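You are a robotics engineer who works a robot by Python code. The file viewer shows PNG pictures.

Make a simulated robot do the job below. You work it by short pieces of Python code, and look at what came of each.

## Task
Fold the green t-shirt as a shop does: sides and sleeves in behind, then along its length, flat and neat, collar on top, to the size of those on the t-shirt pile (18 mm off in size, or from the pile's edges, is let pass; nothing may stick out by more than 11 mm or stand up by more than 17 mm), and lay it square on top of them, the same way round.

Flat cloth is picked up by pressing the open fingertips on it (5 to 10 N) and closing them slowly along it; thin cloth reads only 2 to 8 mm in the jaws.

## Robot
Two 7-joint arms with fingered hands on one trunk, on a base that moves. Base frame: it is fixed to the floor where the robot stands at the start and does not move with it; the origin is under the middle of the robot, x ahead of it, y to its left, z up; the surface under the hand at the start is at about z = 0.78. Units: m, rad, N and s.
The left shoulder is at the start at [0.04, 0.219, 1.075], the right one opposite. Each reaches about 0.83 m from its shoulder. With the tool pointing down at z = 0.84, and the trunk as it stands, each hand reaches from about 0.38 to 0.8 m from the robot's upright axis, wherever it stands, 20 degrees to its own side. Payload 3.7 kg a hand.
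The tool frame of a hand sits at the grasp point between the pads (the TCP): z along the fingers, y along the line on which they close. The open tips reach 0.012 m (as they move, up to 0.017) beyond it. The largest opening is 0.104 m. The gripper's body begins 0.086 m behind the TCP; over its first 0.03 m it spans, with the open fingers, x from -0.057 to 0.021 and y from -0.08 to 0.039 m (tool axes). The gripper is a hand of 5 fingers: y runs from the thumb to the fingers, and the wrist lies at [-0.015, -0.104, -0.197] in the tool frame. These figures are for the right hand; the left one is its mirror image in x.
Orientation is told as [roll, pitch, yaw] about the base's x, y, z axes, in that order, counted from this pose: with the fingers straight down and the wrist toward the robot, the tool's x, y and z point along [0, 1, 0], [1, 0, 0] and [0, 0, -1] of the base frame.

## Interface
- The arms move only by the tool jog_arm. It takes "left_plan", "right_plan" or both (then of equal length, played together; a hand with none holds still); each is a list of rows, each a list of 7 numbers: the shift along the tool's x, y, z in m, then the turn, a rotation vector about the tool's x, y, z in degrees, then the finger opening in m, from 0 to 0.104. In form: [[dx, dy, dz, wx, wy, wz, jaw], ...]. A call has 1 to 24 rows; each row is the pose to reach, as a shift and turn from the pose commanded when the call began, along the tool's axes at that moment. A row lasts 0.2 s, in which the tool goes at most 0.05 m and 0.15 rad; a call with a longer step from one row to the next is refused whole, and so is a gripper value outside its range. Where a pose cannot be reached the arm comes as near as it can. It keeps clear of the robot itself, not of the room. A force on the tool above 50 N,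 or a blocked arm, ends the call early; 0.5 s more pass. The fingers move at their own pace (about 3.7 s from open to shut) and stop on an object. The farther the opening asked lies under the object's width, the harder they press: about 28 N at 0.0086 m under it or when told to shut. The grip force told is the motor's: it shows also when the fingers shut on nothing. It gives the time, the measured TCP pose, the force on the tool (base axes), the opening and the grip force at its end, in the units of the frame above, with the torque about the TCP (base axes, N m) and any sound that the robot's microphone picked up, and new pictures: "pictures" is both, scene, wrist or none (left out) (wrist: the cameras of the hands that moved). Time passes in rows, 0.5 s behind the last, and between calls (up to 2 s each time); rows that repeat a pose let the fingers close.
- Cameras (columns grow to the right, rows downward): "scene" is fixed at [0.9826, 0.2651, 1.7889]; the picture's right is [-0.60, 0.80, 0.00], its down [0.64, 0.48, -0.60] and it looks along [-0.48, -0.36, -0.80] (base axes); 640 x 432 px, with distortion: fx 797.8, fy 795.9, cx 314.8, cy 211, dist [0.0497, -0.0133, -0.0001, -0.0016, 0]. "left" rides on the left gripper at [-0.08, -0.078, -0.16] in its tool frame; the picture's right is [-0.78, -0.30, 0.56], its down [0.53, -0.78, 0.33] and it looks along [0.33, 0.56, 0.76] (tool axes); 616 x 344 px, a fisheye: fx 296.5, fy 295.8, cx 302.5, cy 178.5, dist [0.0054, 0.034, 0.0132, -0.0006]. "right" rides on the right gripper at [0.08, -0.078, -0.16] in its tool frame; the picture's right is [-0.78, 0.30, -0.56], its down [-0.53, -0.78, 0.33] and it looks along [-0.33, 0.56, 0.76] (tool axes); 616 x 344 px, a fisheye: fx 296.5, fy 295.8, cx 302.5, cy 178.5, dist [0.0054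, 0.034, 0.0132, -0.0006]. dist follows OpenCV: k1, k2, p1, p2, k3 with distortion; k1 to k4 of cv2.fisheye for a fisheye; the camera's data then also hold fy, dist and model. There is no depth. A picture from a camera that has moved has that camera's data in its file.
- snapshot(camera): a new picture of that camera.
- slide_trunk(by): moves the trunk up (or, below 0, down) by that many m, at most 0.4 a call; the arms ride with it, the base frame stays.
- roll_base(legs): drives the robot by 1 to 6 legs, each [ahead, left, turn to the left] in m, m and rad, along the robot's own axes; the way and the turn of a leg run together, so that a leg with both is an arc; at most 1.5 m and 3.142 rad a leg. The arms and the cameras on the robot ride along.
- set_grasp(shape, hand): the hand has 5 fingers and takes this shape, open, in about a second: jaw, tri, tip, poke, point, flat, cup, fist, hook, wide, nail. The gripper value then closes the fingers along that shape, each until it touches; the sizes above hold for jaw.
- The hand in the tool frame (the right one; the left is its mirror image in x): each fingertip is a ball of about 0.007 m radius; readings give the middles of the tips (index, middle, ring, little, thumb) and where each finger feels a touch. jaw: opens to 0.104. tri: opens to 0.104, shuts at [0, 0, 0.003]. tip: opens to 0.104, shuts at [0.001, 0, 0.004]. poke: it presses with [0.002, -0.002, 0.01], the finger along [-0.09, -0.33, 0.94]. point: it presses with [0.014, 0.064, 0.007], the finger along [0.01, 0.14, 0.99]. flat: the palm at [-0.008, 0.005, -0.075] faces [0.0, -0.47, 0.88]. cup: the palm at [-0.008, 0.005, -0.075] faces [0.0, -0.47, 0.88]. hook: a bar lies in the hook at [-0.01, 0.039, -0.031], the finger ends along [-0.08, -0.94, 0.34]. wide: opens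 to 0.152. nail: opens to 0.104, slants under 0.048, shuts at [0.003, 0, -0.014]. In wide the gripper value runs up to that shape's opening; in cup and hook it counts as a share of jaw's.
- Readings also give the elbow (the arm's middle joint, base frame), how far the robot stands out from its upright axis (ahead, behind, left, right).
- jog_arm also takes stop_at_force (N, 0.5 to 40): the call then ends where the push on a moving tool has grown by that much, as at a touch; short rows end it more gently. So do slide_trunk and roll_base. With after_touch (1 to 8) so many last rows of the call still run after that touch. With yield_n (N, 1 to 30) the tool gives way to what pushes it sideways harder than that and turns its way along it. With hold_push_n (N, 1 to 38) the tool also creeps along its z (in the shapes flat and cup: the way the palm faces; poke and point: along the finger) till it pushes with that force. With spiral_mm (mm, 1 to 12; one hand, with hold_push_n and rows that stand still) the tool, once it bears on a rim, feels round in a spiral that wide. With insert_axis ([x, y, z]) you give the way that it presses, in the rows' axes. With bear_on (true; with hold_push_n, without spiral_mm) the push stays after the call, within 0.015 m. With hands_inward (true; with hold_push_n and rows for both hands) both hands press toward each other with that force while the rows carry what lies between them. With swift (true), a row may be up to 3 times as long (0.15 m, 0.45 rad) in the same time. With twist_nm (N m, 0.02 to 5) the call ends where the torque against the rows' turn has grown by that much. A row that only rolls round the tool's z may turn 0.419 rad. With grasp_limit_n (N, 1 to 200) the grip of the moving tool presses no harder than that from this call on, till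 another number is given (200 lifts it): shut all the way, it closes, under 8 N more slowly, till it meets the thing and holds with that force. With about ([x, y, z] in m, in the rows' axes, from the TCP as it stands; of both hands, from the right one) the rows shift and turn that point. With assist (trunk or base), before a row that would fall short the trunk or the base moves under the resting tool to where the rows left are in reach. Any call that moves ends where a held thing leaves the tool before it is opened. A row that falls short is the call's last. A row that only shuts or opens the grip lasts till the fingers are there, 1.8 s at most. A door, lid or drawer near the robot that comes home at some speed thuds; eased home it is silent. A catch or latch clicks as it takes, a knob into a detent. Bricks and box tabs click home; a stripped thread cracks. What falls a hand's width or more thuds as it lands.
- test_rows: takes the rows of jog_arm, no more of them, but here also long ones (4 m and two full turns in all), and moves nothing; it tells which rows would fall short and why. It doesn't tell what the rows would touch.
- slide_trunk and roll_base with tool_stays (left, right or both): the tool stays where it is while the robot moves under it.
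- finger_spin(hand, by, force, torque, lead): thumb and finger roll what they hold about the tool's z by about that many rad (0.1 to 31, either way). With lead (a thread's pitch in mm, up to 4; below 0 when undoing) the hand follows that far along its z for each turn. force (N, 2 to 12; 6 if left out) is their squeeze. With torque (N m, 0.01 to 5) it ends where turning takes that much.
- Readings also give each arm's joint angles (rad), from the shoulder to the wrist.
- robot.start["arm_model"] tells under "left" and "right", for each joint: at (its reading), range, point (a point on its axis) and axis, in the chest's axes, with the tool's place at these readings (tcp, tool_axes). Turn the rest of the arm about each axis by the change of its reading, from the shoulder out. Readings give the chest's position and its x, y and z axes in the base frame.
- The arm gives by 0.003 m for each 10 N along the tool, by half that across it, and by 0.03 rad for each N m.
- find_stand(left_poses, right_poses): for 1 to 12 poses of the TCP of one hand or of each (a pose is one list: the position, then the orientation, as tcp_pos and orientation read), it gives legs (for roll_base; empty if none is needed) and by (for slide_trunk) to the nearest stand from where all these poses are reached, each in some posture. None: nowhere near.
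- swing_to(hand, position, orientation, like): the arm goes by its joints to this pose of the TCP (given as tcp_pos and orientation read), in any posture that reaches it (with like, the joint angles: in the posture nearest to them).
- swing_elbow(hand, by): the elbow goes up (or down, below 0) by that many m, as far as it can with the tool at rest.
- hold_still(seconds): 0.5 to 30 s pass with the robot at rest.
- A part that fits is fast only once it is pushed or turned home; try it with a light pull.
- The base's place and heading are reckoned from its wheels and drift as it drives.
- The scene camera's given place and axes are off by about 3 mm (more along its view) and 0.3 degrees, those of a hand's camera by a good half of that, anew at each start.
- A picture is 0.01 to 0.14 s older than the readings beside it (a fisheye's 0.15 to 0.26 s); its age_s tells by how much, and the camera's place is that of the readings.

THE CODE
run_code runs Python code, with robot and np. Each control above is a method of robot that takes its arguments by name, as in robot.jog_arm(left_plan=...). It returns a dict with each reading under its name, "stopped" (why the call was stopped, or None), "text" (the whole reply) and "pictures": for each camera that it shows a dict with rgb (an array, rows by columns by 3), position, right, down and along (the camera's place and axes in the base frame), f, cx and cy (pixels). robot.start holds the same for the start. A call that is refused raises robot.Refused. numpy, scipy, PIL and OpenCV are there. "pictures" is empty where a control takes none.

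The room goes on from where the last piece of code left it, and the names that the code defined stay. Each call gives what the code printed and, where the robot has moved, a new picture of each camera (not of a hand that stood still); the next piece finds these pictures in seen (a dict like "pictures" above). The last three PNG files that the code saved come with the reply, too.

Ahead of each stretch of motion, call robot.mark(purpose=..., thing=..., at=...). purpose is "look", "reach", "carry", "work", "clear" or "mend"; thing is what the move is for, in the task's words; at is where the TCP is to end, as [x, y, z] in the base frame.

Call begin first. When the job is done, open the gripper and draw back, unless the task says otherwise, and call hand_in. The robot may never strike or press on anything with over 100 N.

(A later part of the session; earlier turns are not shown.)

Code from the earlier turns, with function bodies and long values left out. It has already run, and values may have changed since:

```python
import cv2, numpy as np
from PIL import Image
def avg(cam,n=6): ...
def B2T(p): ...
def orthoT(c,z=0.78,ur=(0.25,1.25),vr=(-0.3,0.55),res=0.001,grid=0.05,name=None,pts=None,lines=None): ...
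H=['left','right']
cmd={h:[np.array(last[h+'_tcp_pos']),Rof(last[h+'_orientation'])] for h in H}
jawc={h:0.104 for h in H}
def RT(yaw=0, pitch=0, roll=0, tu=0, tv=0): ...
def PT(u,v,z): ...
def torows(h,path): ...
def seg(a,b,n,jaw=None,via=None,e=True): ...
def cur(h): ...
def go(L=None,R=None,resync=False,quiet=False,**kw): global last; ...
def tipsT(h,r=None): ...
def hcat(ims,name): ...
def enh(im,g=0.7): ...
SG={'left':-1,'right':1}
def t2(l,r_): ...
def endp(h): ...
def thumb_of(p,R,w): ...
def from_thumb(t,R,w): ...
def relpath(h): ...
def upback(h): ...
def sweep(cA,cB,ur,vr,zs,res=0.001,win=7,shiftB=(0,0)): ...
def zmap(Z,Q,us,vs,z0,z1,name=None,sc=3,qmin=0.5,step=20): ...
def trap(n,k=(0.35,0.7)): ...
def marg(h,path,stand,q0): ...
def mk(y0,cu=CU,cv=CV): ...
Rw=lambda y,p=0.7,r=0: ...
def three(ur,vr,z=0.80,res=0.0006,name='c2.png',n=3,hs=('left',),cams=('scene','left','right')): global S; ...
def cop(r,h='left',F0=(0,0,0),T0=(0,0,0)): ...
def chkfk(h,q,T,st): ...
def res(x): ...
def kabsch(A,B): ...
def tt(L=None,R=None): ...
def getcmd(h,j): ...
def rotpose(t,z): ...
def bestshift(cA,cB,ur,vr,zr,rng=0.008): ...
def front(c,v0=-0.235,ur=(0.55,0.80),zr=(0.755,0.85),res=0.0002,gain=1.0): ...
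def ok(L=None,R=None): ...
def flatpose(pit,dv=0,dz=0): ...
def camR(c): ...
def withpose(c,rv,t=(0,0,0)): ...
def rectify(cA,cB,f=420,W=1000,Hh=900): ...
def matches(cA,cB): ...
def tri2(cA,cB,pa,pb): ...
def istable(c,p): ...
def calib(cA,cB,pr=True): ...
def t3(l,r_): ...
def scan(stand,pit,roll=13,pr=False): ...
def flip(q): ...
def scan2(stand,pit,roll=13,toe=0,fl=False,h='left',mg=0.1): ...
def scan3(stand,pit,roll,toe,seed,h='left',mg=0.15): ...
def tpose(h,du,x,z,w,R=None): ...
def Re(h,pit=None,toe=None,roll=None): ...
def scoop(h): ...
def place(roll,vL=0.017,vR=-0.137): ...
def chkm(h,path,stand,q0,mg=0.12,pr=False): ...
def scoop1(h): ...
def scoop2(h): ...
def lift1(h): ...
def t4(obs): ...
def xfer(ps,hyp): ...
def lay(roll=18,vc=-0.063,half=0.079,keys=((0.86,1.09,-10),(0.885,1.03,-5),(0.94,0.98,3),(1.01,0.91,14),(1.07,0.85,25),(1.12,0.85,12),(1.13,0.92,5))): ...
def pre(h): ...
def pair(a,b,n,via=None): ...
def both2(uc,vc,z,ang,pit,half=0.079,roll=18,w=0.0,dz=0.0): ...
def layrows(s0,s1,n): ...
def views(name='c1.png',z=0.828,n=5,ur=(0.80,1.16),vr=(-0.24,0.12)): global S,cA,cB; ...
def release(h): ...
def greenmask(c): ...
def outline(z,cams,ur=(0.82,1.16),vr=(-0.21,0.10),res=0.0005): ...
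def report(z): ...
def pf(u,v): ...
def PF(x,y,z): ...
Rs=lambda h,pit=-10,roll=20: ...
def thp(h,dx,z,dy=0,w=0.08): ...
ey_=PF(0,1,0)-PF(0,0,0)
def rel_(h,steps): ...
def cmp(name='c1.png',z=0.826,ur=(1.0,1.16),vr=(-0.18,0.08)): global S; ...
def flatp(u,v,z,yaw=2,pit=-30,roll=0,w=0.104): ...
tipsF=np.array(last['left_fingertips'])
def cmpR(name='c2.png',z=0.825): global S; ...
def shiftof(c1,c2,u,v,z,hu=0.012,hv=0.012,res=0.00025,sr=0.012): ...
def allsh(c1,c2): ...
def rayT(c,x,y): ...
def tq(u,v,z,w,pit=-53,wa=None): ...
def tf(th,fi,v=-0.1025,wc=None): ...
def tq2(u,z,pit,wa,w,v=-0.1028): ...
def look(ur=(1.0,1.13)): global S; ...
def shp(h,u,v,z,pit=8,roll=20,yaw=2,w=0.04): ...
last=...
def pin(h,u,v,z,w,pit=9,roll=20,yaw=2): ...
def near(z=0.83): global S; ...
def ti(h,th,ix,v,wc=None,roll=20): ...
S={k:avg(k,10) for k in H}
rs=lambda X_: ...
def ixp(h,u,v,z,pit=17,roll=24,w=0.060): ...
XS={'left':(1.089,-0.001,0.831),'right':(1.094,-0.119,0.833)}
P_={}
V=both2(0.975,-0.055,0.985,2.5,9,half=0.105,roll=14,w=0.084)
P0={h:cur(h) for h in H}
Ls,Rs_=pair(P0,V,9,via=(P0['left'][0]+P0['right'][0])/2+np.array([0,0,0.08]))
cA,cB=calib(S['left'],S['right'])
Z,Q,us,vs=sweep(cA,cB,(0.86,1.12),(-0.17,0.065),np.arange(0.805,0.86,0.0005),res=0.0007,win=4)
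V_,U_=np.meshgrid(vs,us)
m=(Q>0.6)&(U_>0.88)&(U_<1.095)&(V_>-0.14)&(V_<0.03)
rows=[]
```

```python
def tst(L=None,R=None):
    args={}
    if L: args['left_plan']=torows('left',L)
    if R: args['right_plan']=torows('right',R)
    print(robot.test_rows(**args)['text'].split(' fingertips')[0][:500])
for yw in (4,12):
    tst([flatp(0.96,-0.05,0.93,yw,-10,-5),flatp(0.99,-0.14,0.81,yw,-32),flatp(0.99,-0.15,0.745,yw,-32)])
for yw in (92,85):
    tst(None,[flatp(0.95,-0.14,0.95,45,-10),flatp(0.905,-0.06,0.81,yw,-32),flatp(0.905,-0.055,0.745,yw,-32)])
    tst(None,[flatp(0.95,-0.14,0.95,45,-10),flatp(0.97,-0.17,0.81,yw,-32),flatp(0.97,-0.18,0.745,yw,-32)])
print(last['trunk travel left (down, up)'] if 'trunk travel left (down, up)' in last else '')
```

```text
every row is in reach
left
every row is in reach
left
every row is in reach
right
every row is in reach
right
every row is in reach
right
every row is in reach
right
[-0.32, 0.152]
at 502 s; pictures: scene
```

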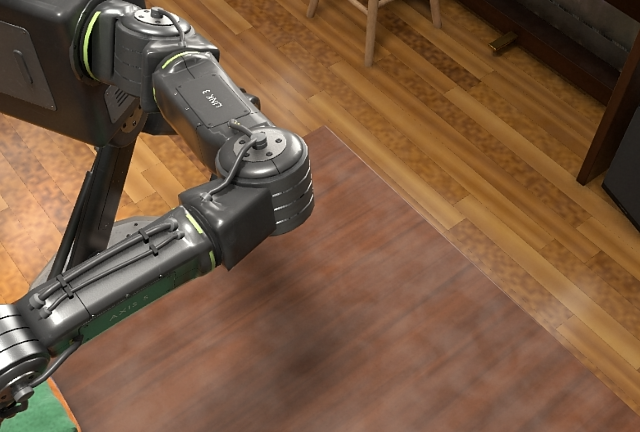

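```python
Sview=dict(S); cA0,cB0=cA,cB
robot.mark(purpose='work',thing='green t-shirt: press the right edge flat',at=list(map(float,PT(0.99,-0.145,0.75))))
r=robot.set_grasp(shape='flat',hand='left'); last=r; jawc['left']=0.104
a=cur('left'); b=flatp(0.99,-0.137,0.792,4,-32)
L=seg(a,b,11,via=PT(0.975,-0.03,0.83))
for p,R_,w in L:
    t=B2T(p+tipsF@R_.T); print(np.round(B2T(p),3),'min tip z',round(t[:,2].min(),3),'dist to right tips',round(np.linalg.norm(t[:,None]-tipsT('right')[None],axis=2).min(),3))
L+=[flatp(0.99,v,z,4,-32) for v,z in ((-0.139,0.782),(-0.142,0.773),(-0.145,0.765))]
L2=[flatp(0.99,-0.1455,z,4,-32) for z in np.arange(0.762,0.7315,-0.003)]
if ok(L+L2):
    r=go(L,None); F0=np.array([0.7,0.3,0.0]); T0=np.zeros(3)
    r=go(L2,None,stop_at_force=18)
    S={k:avg(k,3) for k in ['left','right','scene']}
    hcat([enh(orthoT(c,z=0.825,ur=(0.82,1.14),vr=(-0.22,0.08),res=0.0005,grid=0.02),0.3) for c in (Sview['right'],S['right'],S['scene'])],'c2.png')
```

```text
[0.971 0.041 0.968] min tip z 0.967 dist to right tips 0.171
[0.972 0.028 0.945] min tip z 0.951 dist to right tips 0.154
[0.973 0.012 0.92 ] min tip z 0.933 dist to right tips 0.135
[ 0.975 -0.006  0.895] min tip z 0.915 dist to right tips 0.118
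[ 0.977 -0.026  0.871] min tip z 0.899 dist to right tips 0.104
[ 0.979 -0.047  0.849] min tip z 0.885 dist to right tips 0.095
[ 0.981 -0.069  0.83 ] min tip z 0.874 dist to right tips 0.093
[ 0.984 -0.09   0.815] min tip z 0.867 dist to right tips 0.097
[ 0.986 -0.109  0.804] min tip z 0.862 dist to right tips 0.103
[ 0.988 -0.125  0.797] min tip z 0.859 dist to right tips 0.111
[ 0.99  -0.137  0.792] min tip z 0.857 dist to right tips 0.118
Traceback (most recent call last):
  File "code190", line 11, in <module>
    if ok(L+L2):
       ~~^^^^^^
  File "code106", line 3, in ok
    s=tt(L,R);
  File "code94", line 10, in tt
    return robot.test_rows(**args)['text'].split('\n')[0][:330]
           ~~~~~~~~~~~~~~~^^^^^^^^
Refused: the rows must be a list of 1 to 24 entries
at 503 s; pictures: scene, left
```

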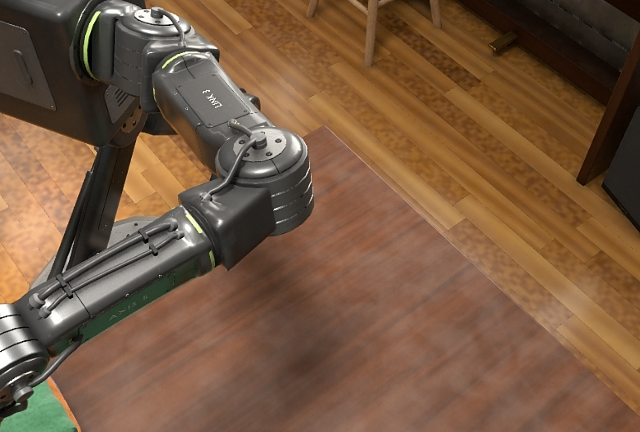

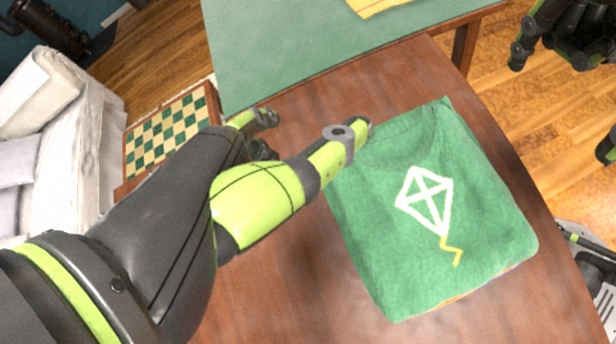

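```python
if ok(L+L2[::3]+[L2[-1]]):
    r=go(L,None)
    r=go(L2,None,stop_at_force=18)
    S={k:avg(k,3) for k in ['left','right','scene']}
    hcat([enh(orthoT(c,z=0.825,ur=(0.82,1.14),vr=(-0.22,0.08),res=0.0005,grid=0.02),0.3) for c in (Sview['right'],S['right'],S['scene'])],'c2.png')
```

```text
t 506.8 stopped None
left T [ 0.9899 -0.1446  0.7652] cmdT [ 0.99  -0.145  0.765] rpyT [  0.3 -31.9   3.6] F [0.5, 0.6, 0.6] w 0.0959 gf 0.1
   tipsT [[1.0586, -0.1521, 0.8372], [1.0688, -0.129, 0.8375], [1.0579, -0.1074, 0.8376], [1.0161, -0.1851, 0.8351]] q [1.047, 0.887, -1.787, 2.155, -0.4, -0.92, 1.681]
right T [ 0.9796 -0.1598  0.9849] cmdT [ 0.9796 -0.1599  0.985 ] rpyT [14.   9.   2.5] F [1.4, 0.0, -0.5] w 0.0864 gf 0.0
   tipsT [[1.0275, -0.1566, 0.9728], [0.9845, -0.1797, 1.0279], [0.9817, -0.1976, 1.033], [0.9301, -0.1613, 0.9896]] q [1.927, 0.108, -1.614, 1.73, 1.395, -1.574, 2.162]
t 509.8 stopped stopped in row 11 (left hand): the force on the tool changed by as much as was asked; the commanded pose now lies on the row's line, as far along as the tool got
left T [ 0.9914 -0.1449  0.7471] cmdT [ 0.9914 -0.1449  0.7471] rpyT [  1.1 -32.    3.2] F [0.4, 0.3, 9.0] w 0.0959 gf 0.1
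   tipsT [[1.0601, -0.1532, 0.819], [1.0701, -0.1298, 0.8191], [1.0593, -0.1086, 0.8192], [1.0166, -0.1846, 0.8152]] q [1.011, 0.86, -1.796, 2.103, -0.457, -0.915, 1.707]
right T [ 0.9796 -0.1597  0.9847] cmdT [ 0.9796 -0.1599  0.985 ] rpyT [14.   9.   2.5] F [0.9, 0.0, -0.2] w 0.0864 gf 0.0
   tipsT [[1.0275, -0.1565, 0.9726], [0.9845, -0.1796, 1.0277], [0.9817, -0.1975, 1.0328], [0.93, -0.1612, 0.9894]] q [1.925, 0.108, -1.616, 1.726, 1.393, -1.573, 2.161]
at 510 s; pictures: scene, left, c2.png
```

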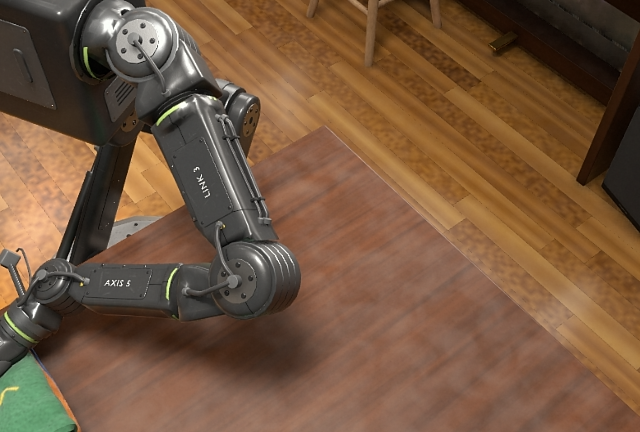

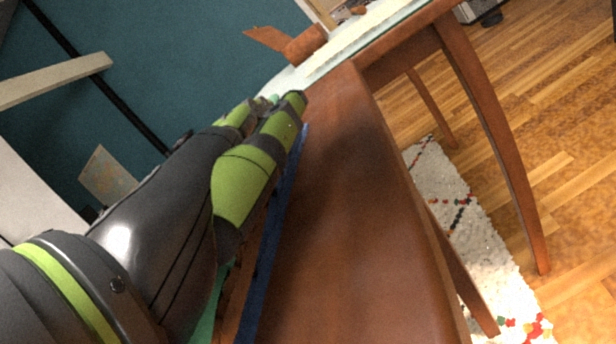

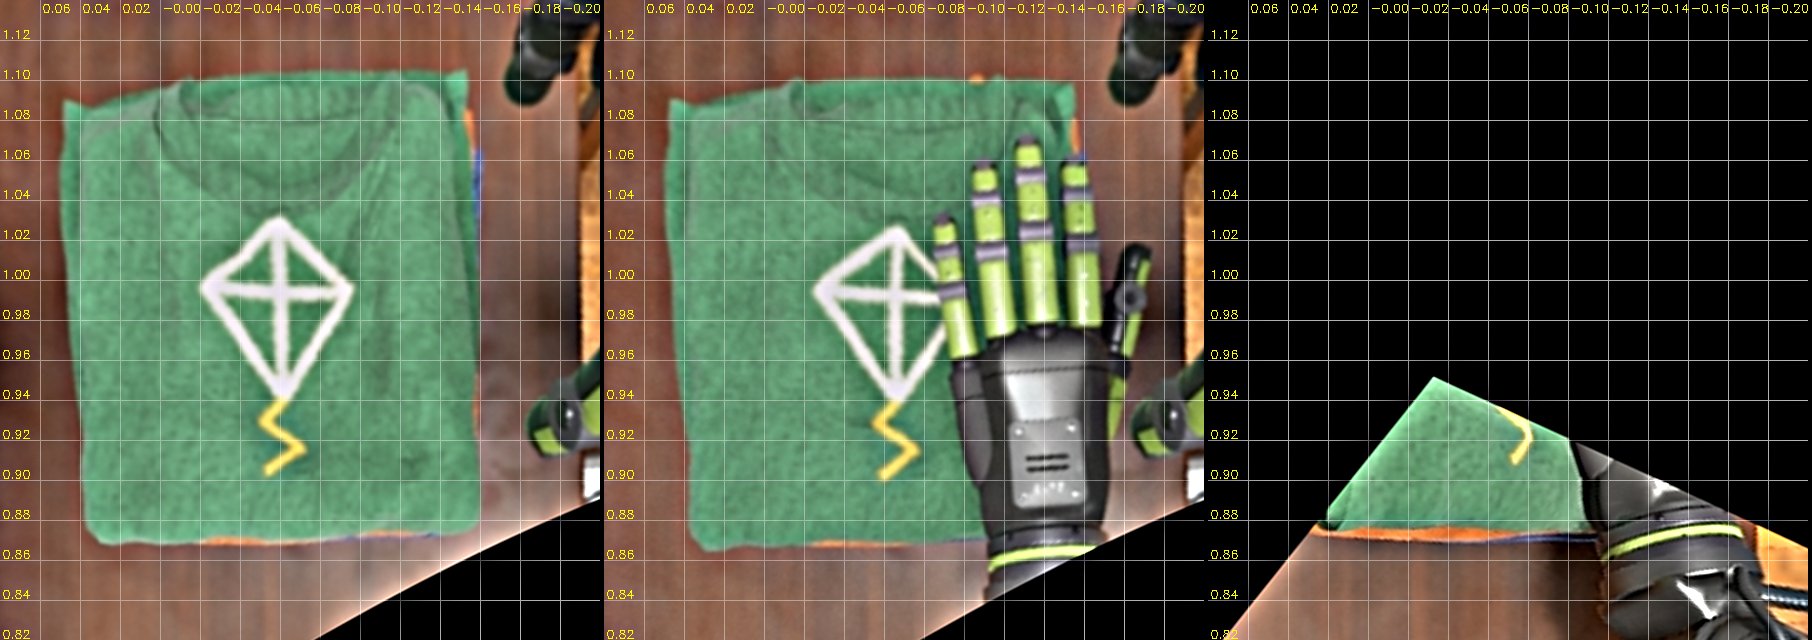

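```python
cmd['left']=[PT(0.99,-0.1455,0.7455),RT(yaw=4,pitch=-32,roll=0)]
p0=cur('left')
L=[(p0[0]+np.array([0,0,d]),p0[1],0.104) for d in (0.003,0.010,0.022,0.038,0.055)]
L+=seg(L[-1],(V['left'][0],V['left'][1],0.104),11,via=PT(0.975,-0.03,0.84))
if ok(L):
    robot.mark(purpose='clear',thing='green t-shirt',at=list(map(float,L[-1][0])))
    r=go(L+[L[-1]],None)
def full(n=12):
    global Z,Q,us,vs
    views('c1.png',z=0.828,n=n); report(0.825)
    Z,Q,us,vs=sweep(cA,cB,(0.86,1.12),(-0.17,0.065),np.arange(0.805,0.86,0.0005),res=0.0007,win=4.5)
    zmap(Z,Q,us,vs,0.815,0.85,'c2.png',sc=3,qmin=0.55,step=14)
    V_,U_=np.meshgrid(vs,us); m=(Q>0.6)&(U_>0.88)&(U_<1.095)&(V_>-0.14)&(V_<0.03)
    print(np.percentile(Z[m]-0.78,[5,25,50,75,95,99]))
full()
```

```text
t 514.5 stopped None
left T [0.9703 0.0504 0.9807] cmdT [0.9704 0.0499 0.985 ] rpyT [-14.1   8.9   2.4] F [-0.2, 0.2, -0.6] w 0.0959 gf 0.1
   tipsT [[1.0694, 0.0493, 0.9928], [1.0775, 0.0695, 0.9811], [1.0677, 0.0917, 0.9812], [1.036, 0.0244, 1.027]] q [1.984, 0.972, -1.895, 1.454, 2.023, -1.127, 0.056]
right T [ 0.9798 -0.1597  0.9849] cmdT [ 0.9796 -0.1599  0.985 ] rpyT [14.   9.   2.5] F [1.0, -0.3, -0.6] w 0.0864 gf 0.1
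   tipsT [[1.0277, -0.1565, 0.9728], [0.9847, -0.1796, 1.0279], [0.9819, -0.1976, 1.033], [0.9303, -0.1612, 0.9896]] q [1.927, 0.11, -1.616, 1.733, 1.393, -1.574, 2.166]
n 391 table 68 x [ 0.8  8.4  2.9 -0.1 -3.4 -4.3  2.9 -1.8 -1.4 -0.2] med res px 0.22
z 0.825 along:  [(0.085, -0.116, 0.103), (0.05, -0.116, 0.108), (0.0, -0.118, 0.113), (-0.05, -0.118, 0.111), (-0.08, -0.117, 0.11)]
      across: [(-0.095, 0.096, -0.096), (-0.05, 0.099, -0.097), (0.0, 0.102, -0.097), (0.05, 0.104, -0.095), (0.09, 0.1, -0.094)]
[0.0415 0.0465 0.0505 0.0545 0.0605 0.063 ]
at 514 s; pictures: scene, left, c1.png, c2.png
```

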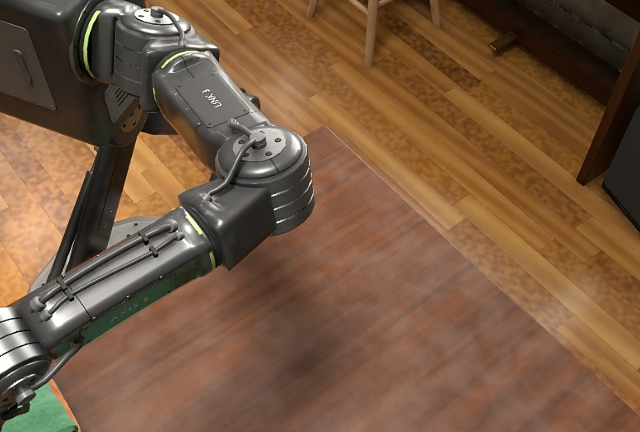

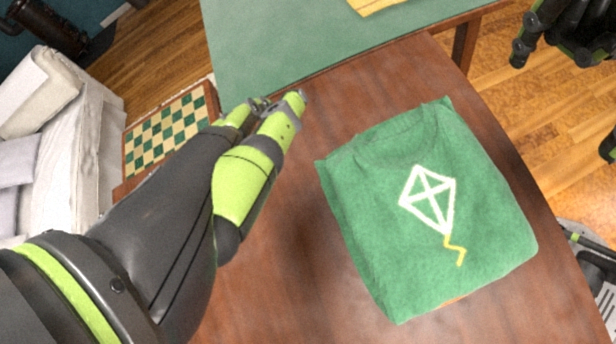

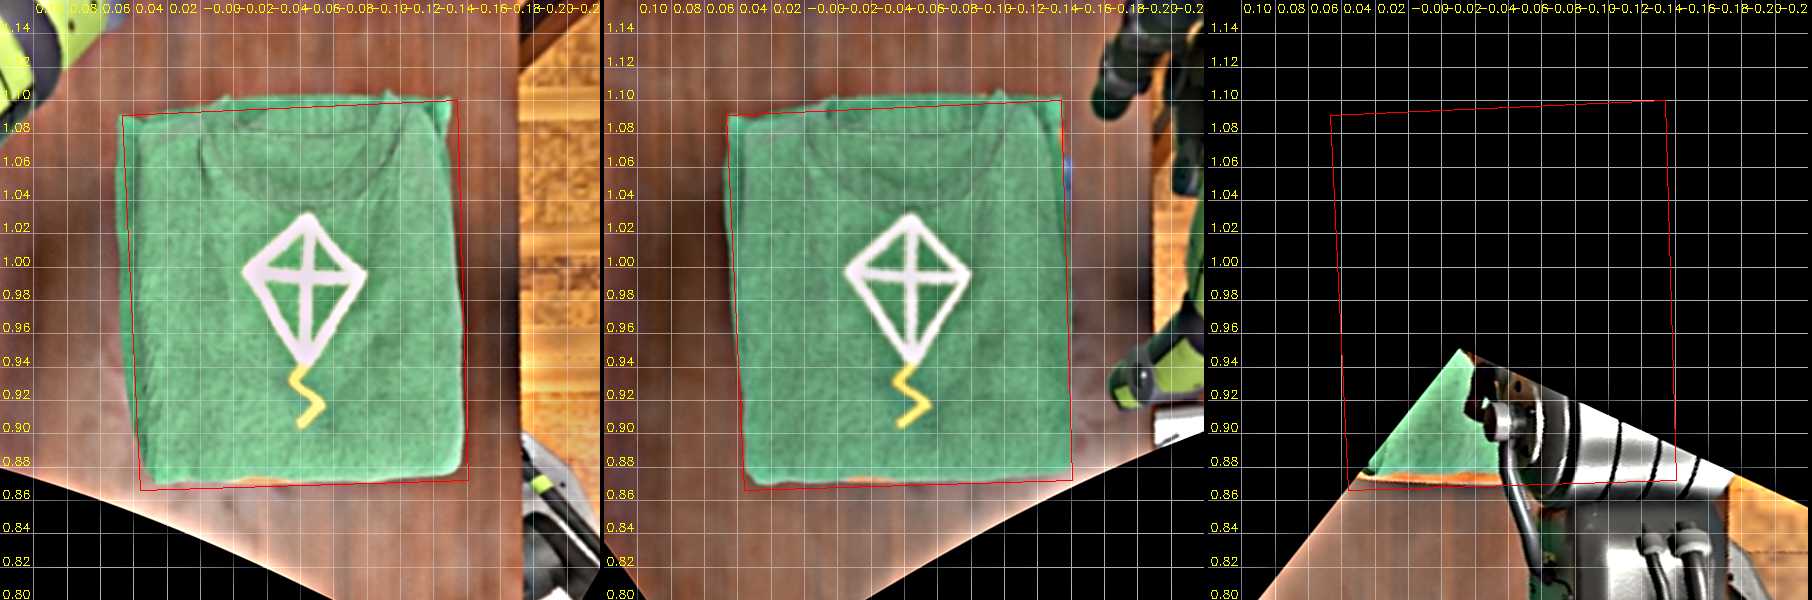

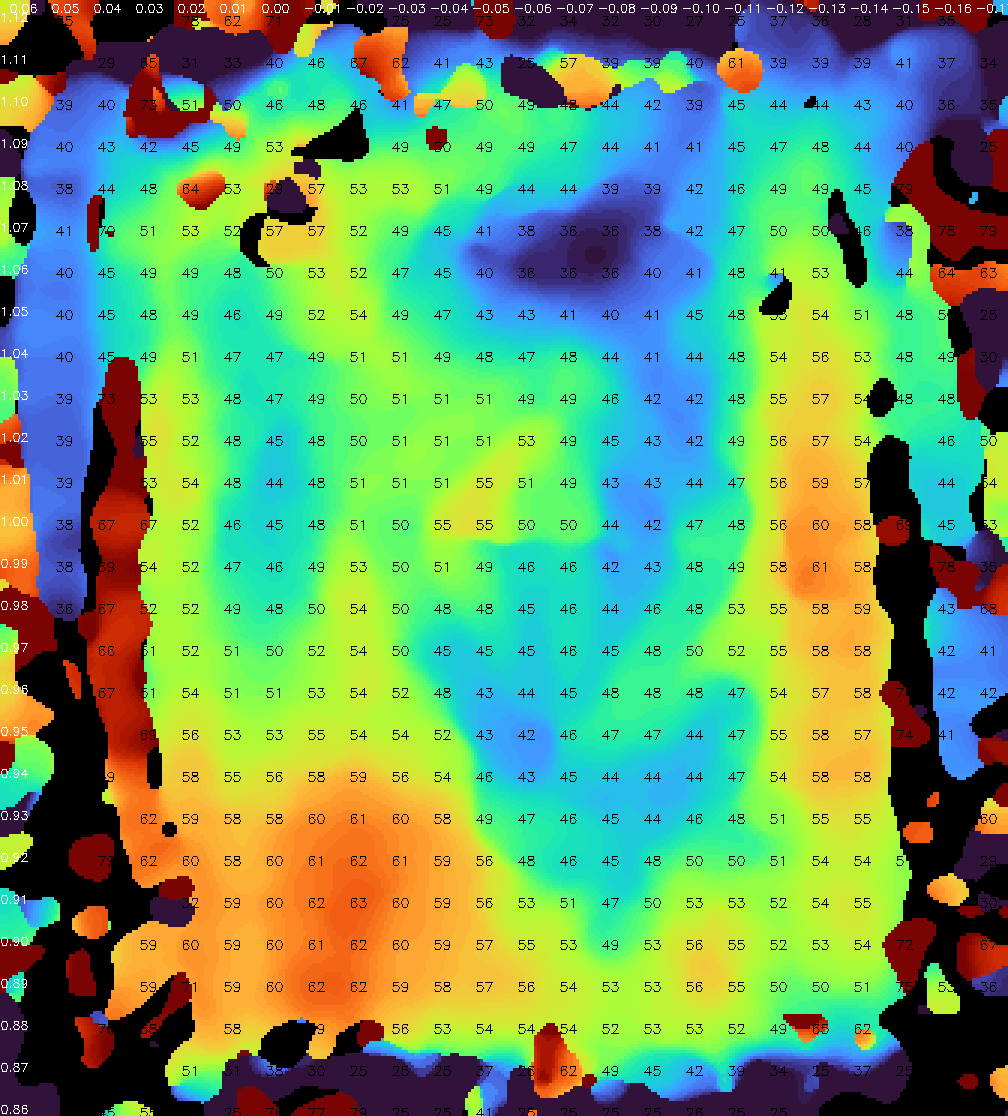

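```python
cmd['left'][0]=cmd['left'][0]+np.array([0,0,-0.003])
a=cur('left'); b=flatp(0.98,-0.017,0.792,2,-33.5)
L=seg(a,b,9,via=PT(0.975,0.0,0.86))
L+=[flatp(0.98,v,z,2,-33.5) for v,z in ((-0.016,0.780),(-0.014,0.770),(-0.011,0.763),(-0.007,0.759),(-0.004,0.757))]
L2=[flatp(0.98,-0.004,z,2,-33.5) for z in np.arange(0.754,0.7275,-0.003)]
if ok(L+L2[::3]+[L2[-1]]):
    robot.mark(purpose='work',thing='green t-shirt: press the left side and fold flat',at=list(map(float,PT(0.98,-0.004,0.745))))
    r=go(L,None)
    r=go(L2,None,stop_at_force=18)
    S={k:avg(k,3) for k in ['left','right','scene']}
    hcat([enh(orthoT(c,z=0.825,ur=(0.82,1.14),vr=(-0.22,0.08),res=0.0005,grid=0.02),0.3) for c in (Sview['right'],S['right'],S['scene'])],'c2.png')
```

```text
t 517.7 stopped None
left T [ 0.9807 -0.0042  0.7586] cmdT [ 0.98  -0.004  0.757] rpyT [  0.1 -33.3   2.1] F [-0.4, -1.5, 5.1] w 0.0959 gf 0.0
   tipsT [[1.0475, -0.0134, 0.8322], [1.0584, 0.0087, 0.8339], [1.0478, 0.0305, 0.8327], [1.0039, -0.043, 0.8288]] q [0.71, 1.133, -1.29, 1.888, -0.494, -0.319, 1.686]
right T [ 0.9795 -0.1602  0.985 ] cmdT [ 0.9796 -0.1599  0.985 ] rpyT [14.1  9.   2.5] F [0.7, 0.0, -0.6] w 0.0864 gf 0.1
   tipsT [[1.0274, -0.157, 0.9729], [0.9844, -0.1802, 1.028], [0.9816, -0.1982, 1.033], [0.93, -0.1617, 0.9897]] q [1.922, 0.11, -1.613, 1.73, 1.389, -1.576, 2.161]
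t 520.0 stopped stopped in row 8 (left hand): the force on the tool changed by as much as was asked; the commanded pose now lies on the row's line, as far along as the tool got
left T [ 0.9811 -0.0035  0.7541] cmdT [ 0.9811 -0.0035  0.7541] rpyT [ -0.3 -32.8   2.6] F [-0.8, -1.5, 10.3] w 0.0959 gf 0.1
   tipsT [[1.0492, -0.0125, 0.8265], [1.0599, 0.0111, 0.8275], [1.0487, 0.0331, 0.827], [1.0047, -0.0434, 0.8241]] q [0.709, 1.124, -1.288, 1.876, -0.475, -0.316, 1.672]
right T [ 0.9795 -0.1599  0.985 ] cmdT [ 0.9796 -0.1599  0.985 ] rpyT [14.1  9.   2.5] F [0.2, -0.5, -0.5] w 0.0864 gf 0.0
   tipsT [[1.0274, -0.1567, 0.9729], [0.9843, -0.1799, 1.028], [0.9815, -0.1979, 1.033], [0.9299, -0.1614, 0.9897]] q [1.922, 0.108, -1.613, 1.726, 1.389, -1.576, 2.161]
at 520 s; pictures: scene, left, c2.png
```

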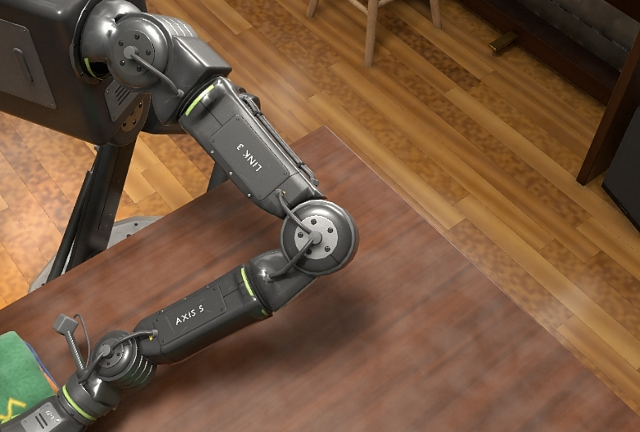

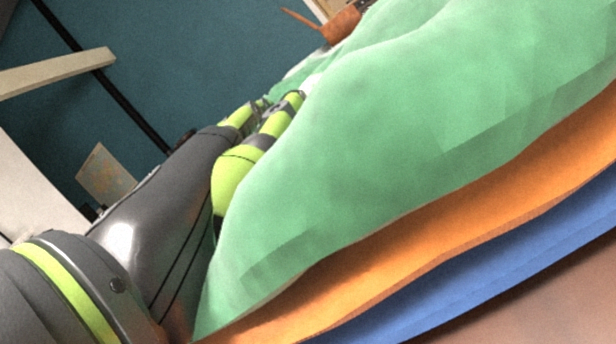

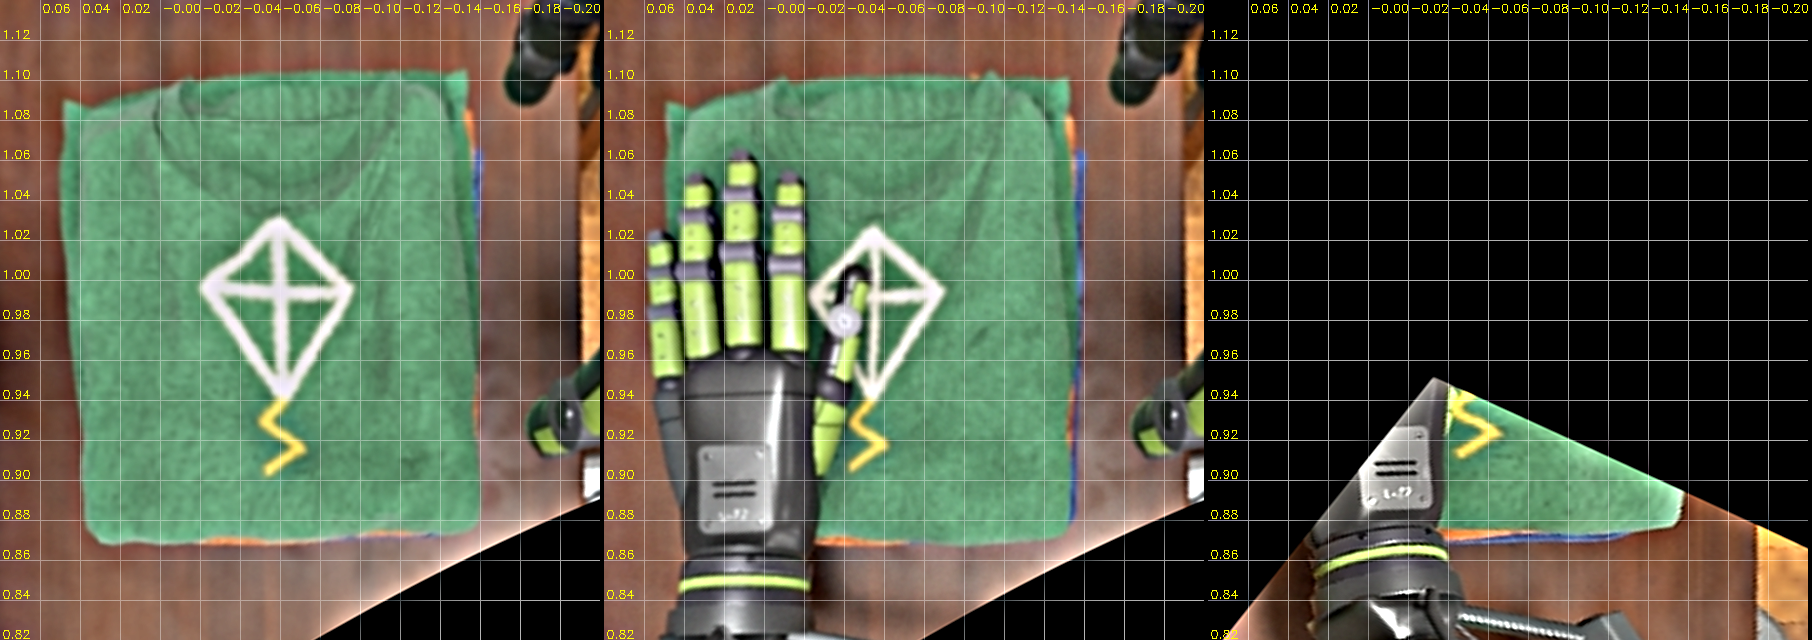

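```python
cmd['left']=[PT(0.98,-0.004,0.751),RT(yaw=2,pitch=-33.5,roll=0)]
p0=cur('left')
L=[(p0[0]-ey_*e+np.array([0,0,d]),p0[1],0.104) for e,d in ((0.0015,0.002),(0.003,0.005),(0.004,0.010),(0.004,0.020),(0.004,0.035),(0.004,0.052))]
L+=seg(L[-1],(V['left'][0],V['left'][1],0.104),9,via=PT(0.975,0.0,0.86))
if ok(L):
    robot.mark(purpose='clear',thing='green t-shirt',at=list(map(float,L[-1][0])))
    r=go(L+[L[-1]],None)
full()
Image.fromarray(np.hstack([enh(cv2.resize(S['left']['rgb'][80:344,300:560],None,fx=3.5,fy=3.5,interpolation=cv2.INTER_CUBIC),0.3),enh(cv2.resize(S['right']['rgb'][80:344,45:305],None,fx=3.5,fy=3.5,interpolation=cv2.INTER_CUBIC),0.3)])).save('c3.png')
```

```text
t 523.8 stopped None
left T [0.9707 0.0508 0.9828] cmdT [0.9704 0.0499 0.985 ] rpyT [-13.8   9.1   2.6] F [-0.2, 0.7, -1.0] w 0.0959 gf 0.0
   tipsT [[1.0699, 0.0493, 0.9936], [1.0775, 0.0708, 0.9814], [1.0674, 0.0927, 0.9828], [1.0362, 0.025, 1.0286]] q [1.983, 0.97, -1.883, 1.45, 2.012, -1.14, 0.063]
right T [ 0.9797 -0.1598  0.9852] cmdT [ 0.9796 -0.1599  0.985 ] rpyT [14.   9.   2.5] F [0.9, -0.4, -0.5] w 0.0864 gf 0.0
   tipsT [[1.0276, -0.1565, 0.9731], [0.9846, -0.1797, 1.0282], [0.9818, -0.1976, 1.0333], [0.9302, -0.1613, 0.9899]] q [1.925, 0.11, -1.611, 1.733, 1.391, -1.578, 2.164]
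n 454 table 77 x [ 2.7  3.1  1.7  1.5 -2.7 -3.8  5.  -1.6 -0.9 -0.1] med res px 0.19
z 0.825 along:  [(0.085, -0.118, 0.105), (0.05, -0.117, 0.111), (0.0, -0.118, 0.115), (-0.05, -0.119, 0.112), (-0.08, -0.118, 0.11)]
      across: [(-0.095, 0.099, -0.092), (-0.05, 0.1, -0.093), (0.0, 0.105, -0.093), (0.05, 0.105, -0.095), (0.09, 0.101, -0.093)]
[0.0425 0.0465 0.0495 0.053  0.0585 0.0605]
at 524 s; pictures: scene, left, c1.png, c2.png, c3.png
```

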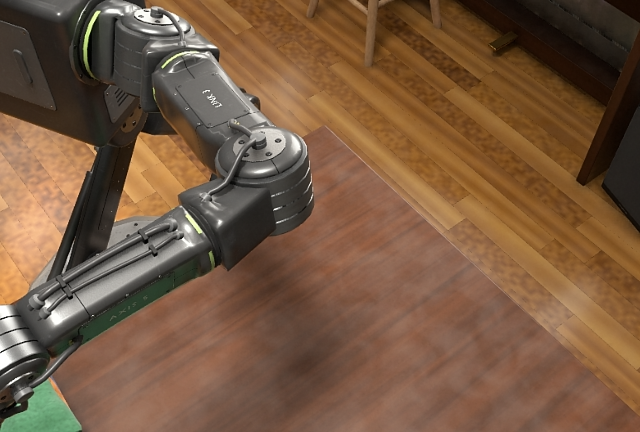

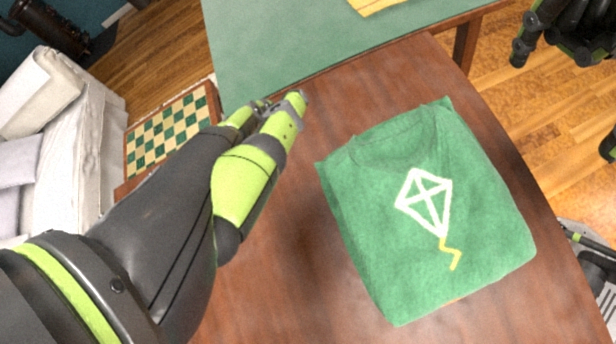

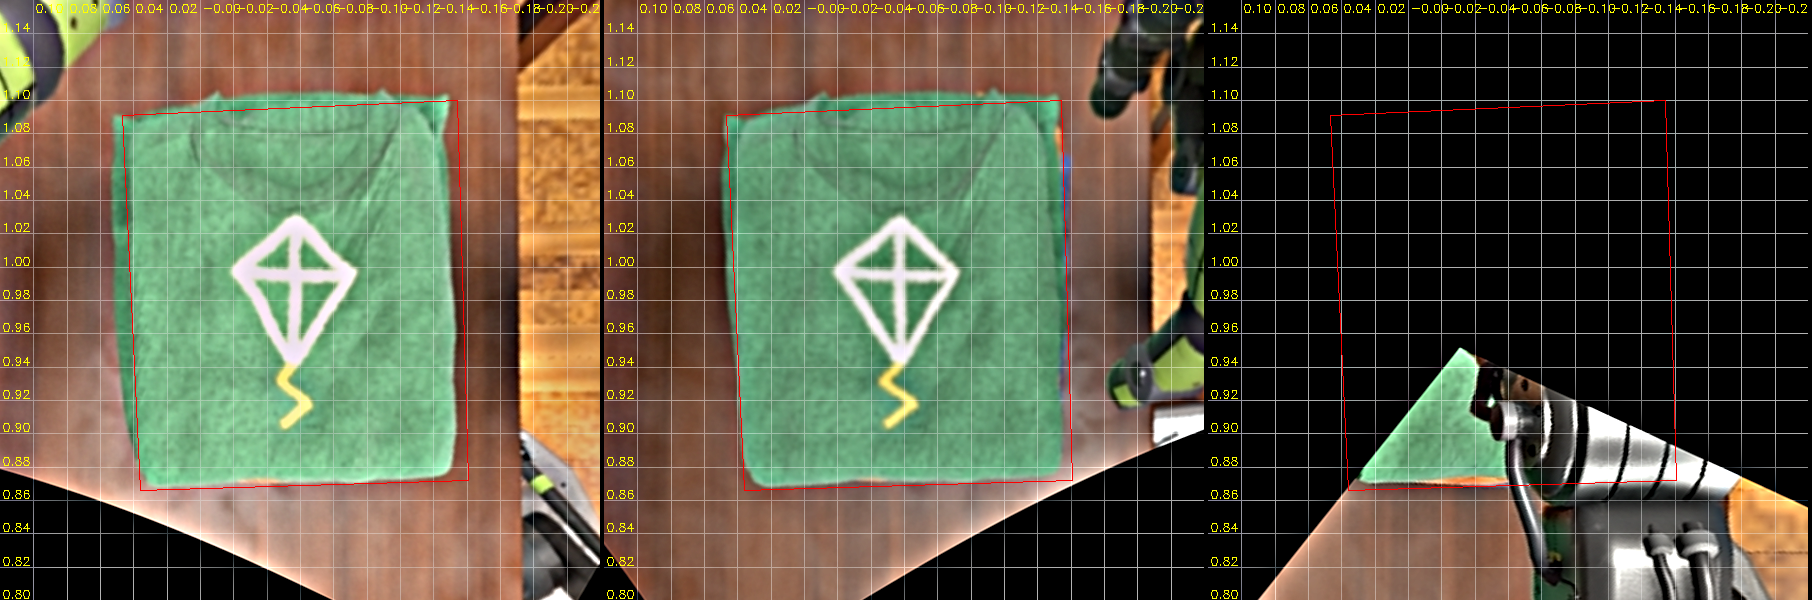

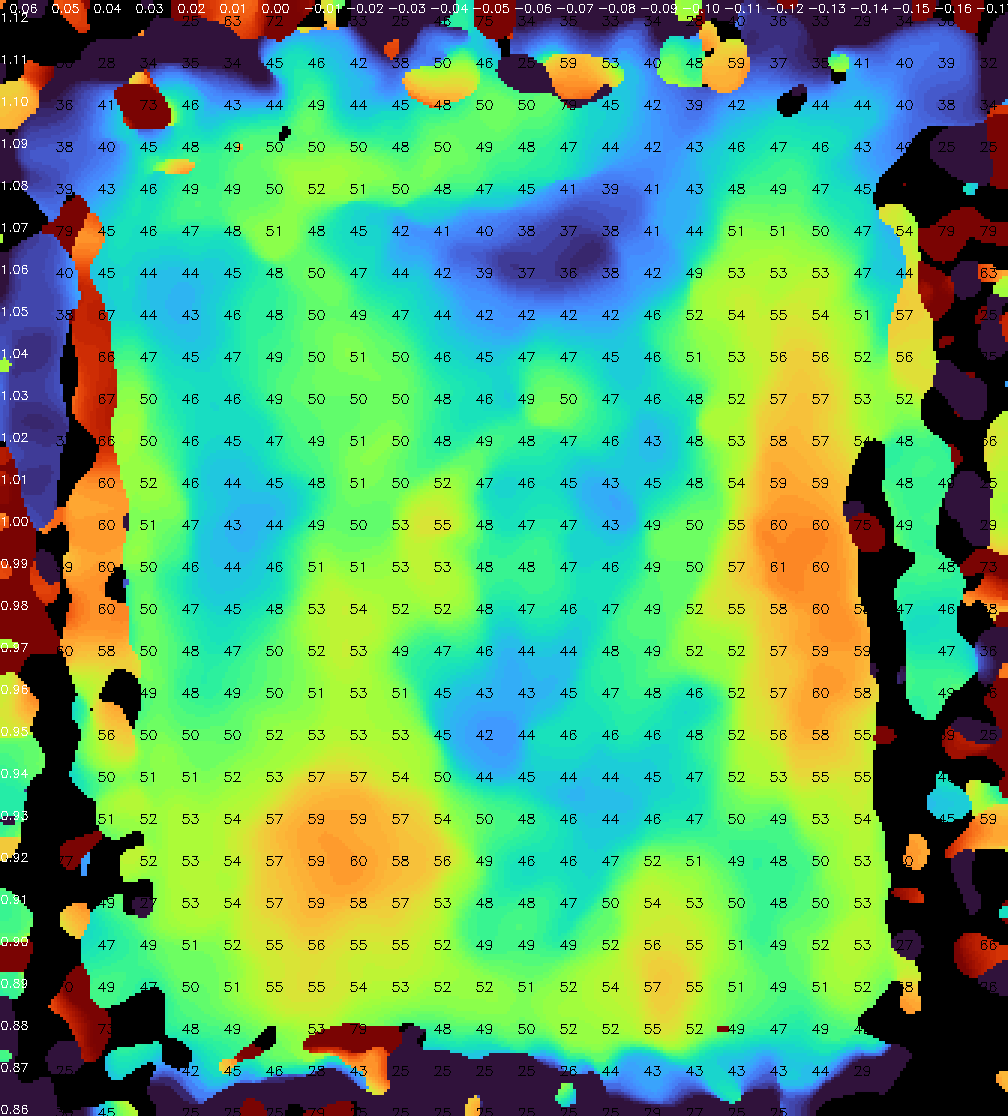

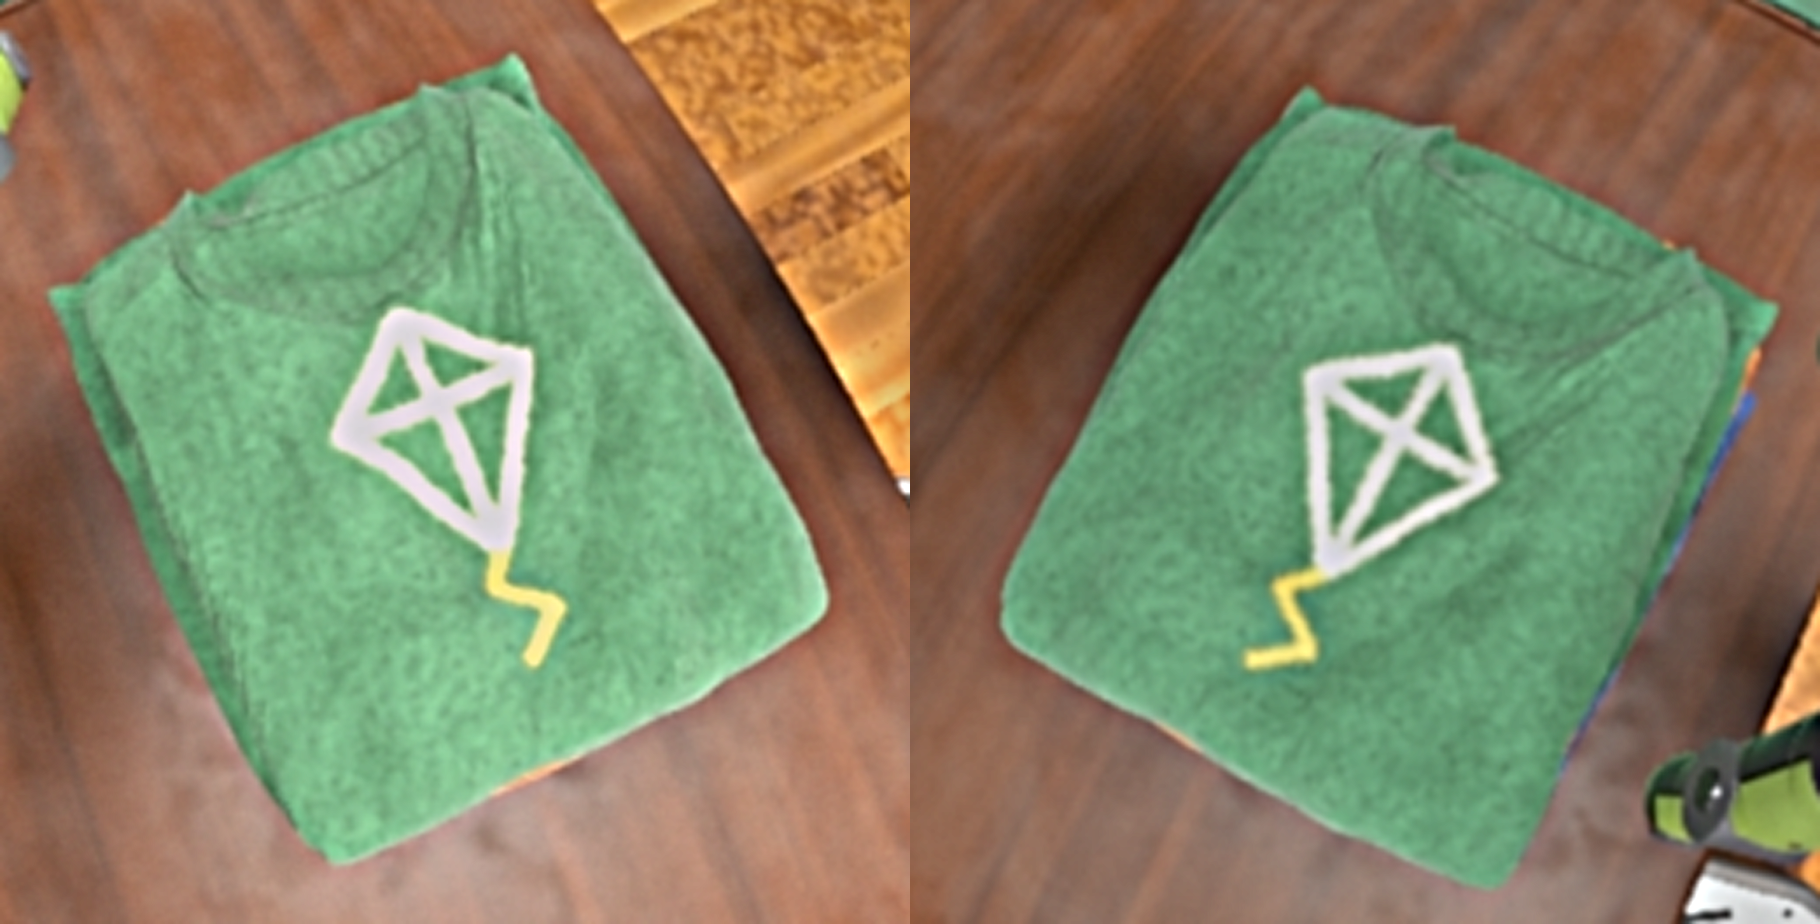

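```python
prev=dict(S)
r=robot.hold_still(seconds=5); last=r
full()
FE={'kite top':(1.025,-0.056,0.83),'collar R':(1.098,-0.112,0.825),'collar L':(1.098,-0.01,0.825),'hem R corner':(1.098,-0.146,0.825),'hem L corner':(1.085,0.045,0.825),'fold L corner':(0.872,0.03,0.825)}
allsh(prev['right'],S['right'])
```

```text
n 465 table 67 x [ 4.7  7.3  2.9  2.1 -3.6 -4.4  3.6 -1.  -1.6 -0. ] med res px 0.19
z 0.825 along:  [(0.085, -0.118, 0.104), (0.05, -0.118, 0.111), (0.0, -0.118, 0.114), (-0.05, -0.119, 0.111), (-0.08, -0.118, 0.109)]
      across: [(-0.095, 0.099, -0.092), (-0.05, 0.1, -0.093), (0.0, 0.104, -0.093), (0.05, 0.105, -0.094), (0.09, 0.101, -0.092)]
[0.043  0.047  0.05   0.053  0.059  0.0605]
kite top (-0.3, -0.3, 1.0)
collar R (-0.3, -0.3, 1.0)
collar L (-0.3, -0.3, 1.0)
hem R corner (-0.3, 0.0, 1.0)
hem L corner (-0.3, -0.3, 1.0)
fold L corner (0.0, -0.3, 1.0)
at 529 s; pictures: scene, c1.png, c2.png
```

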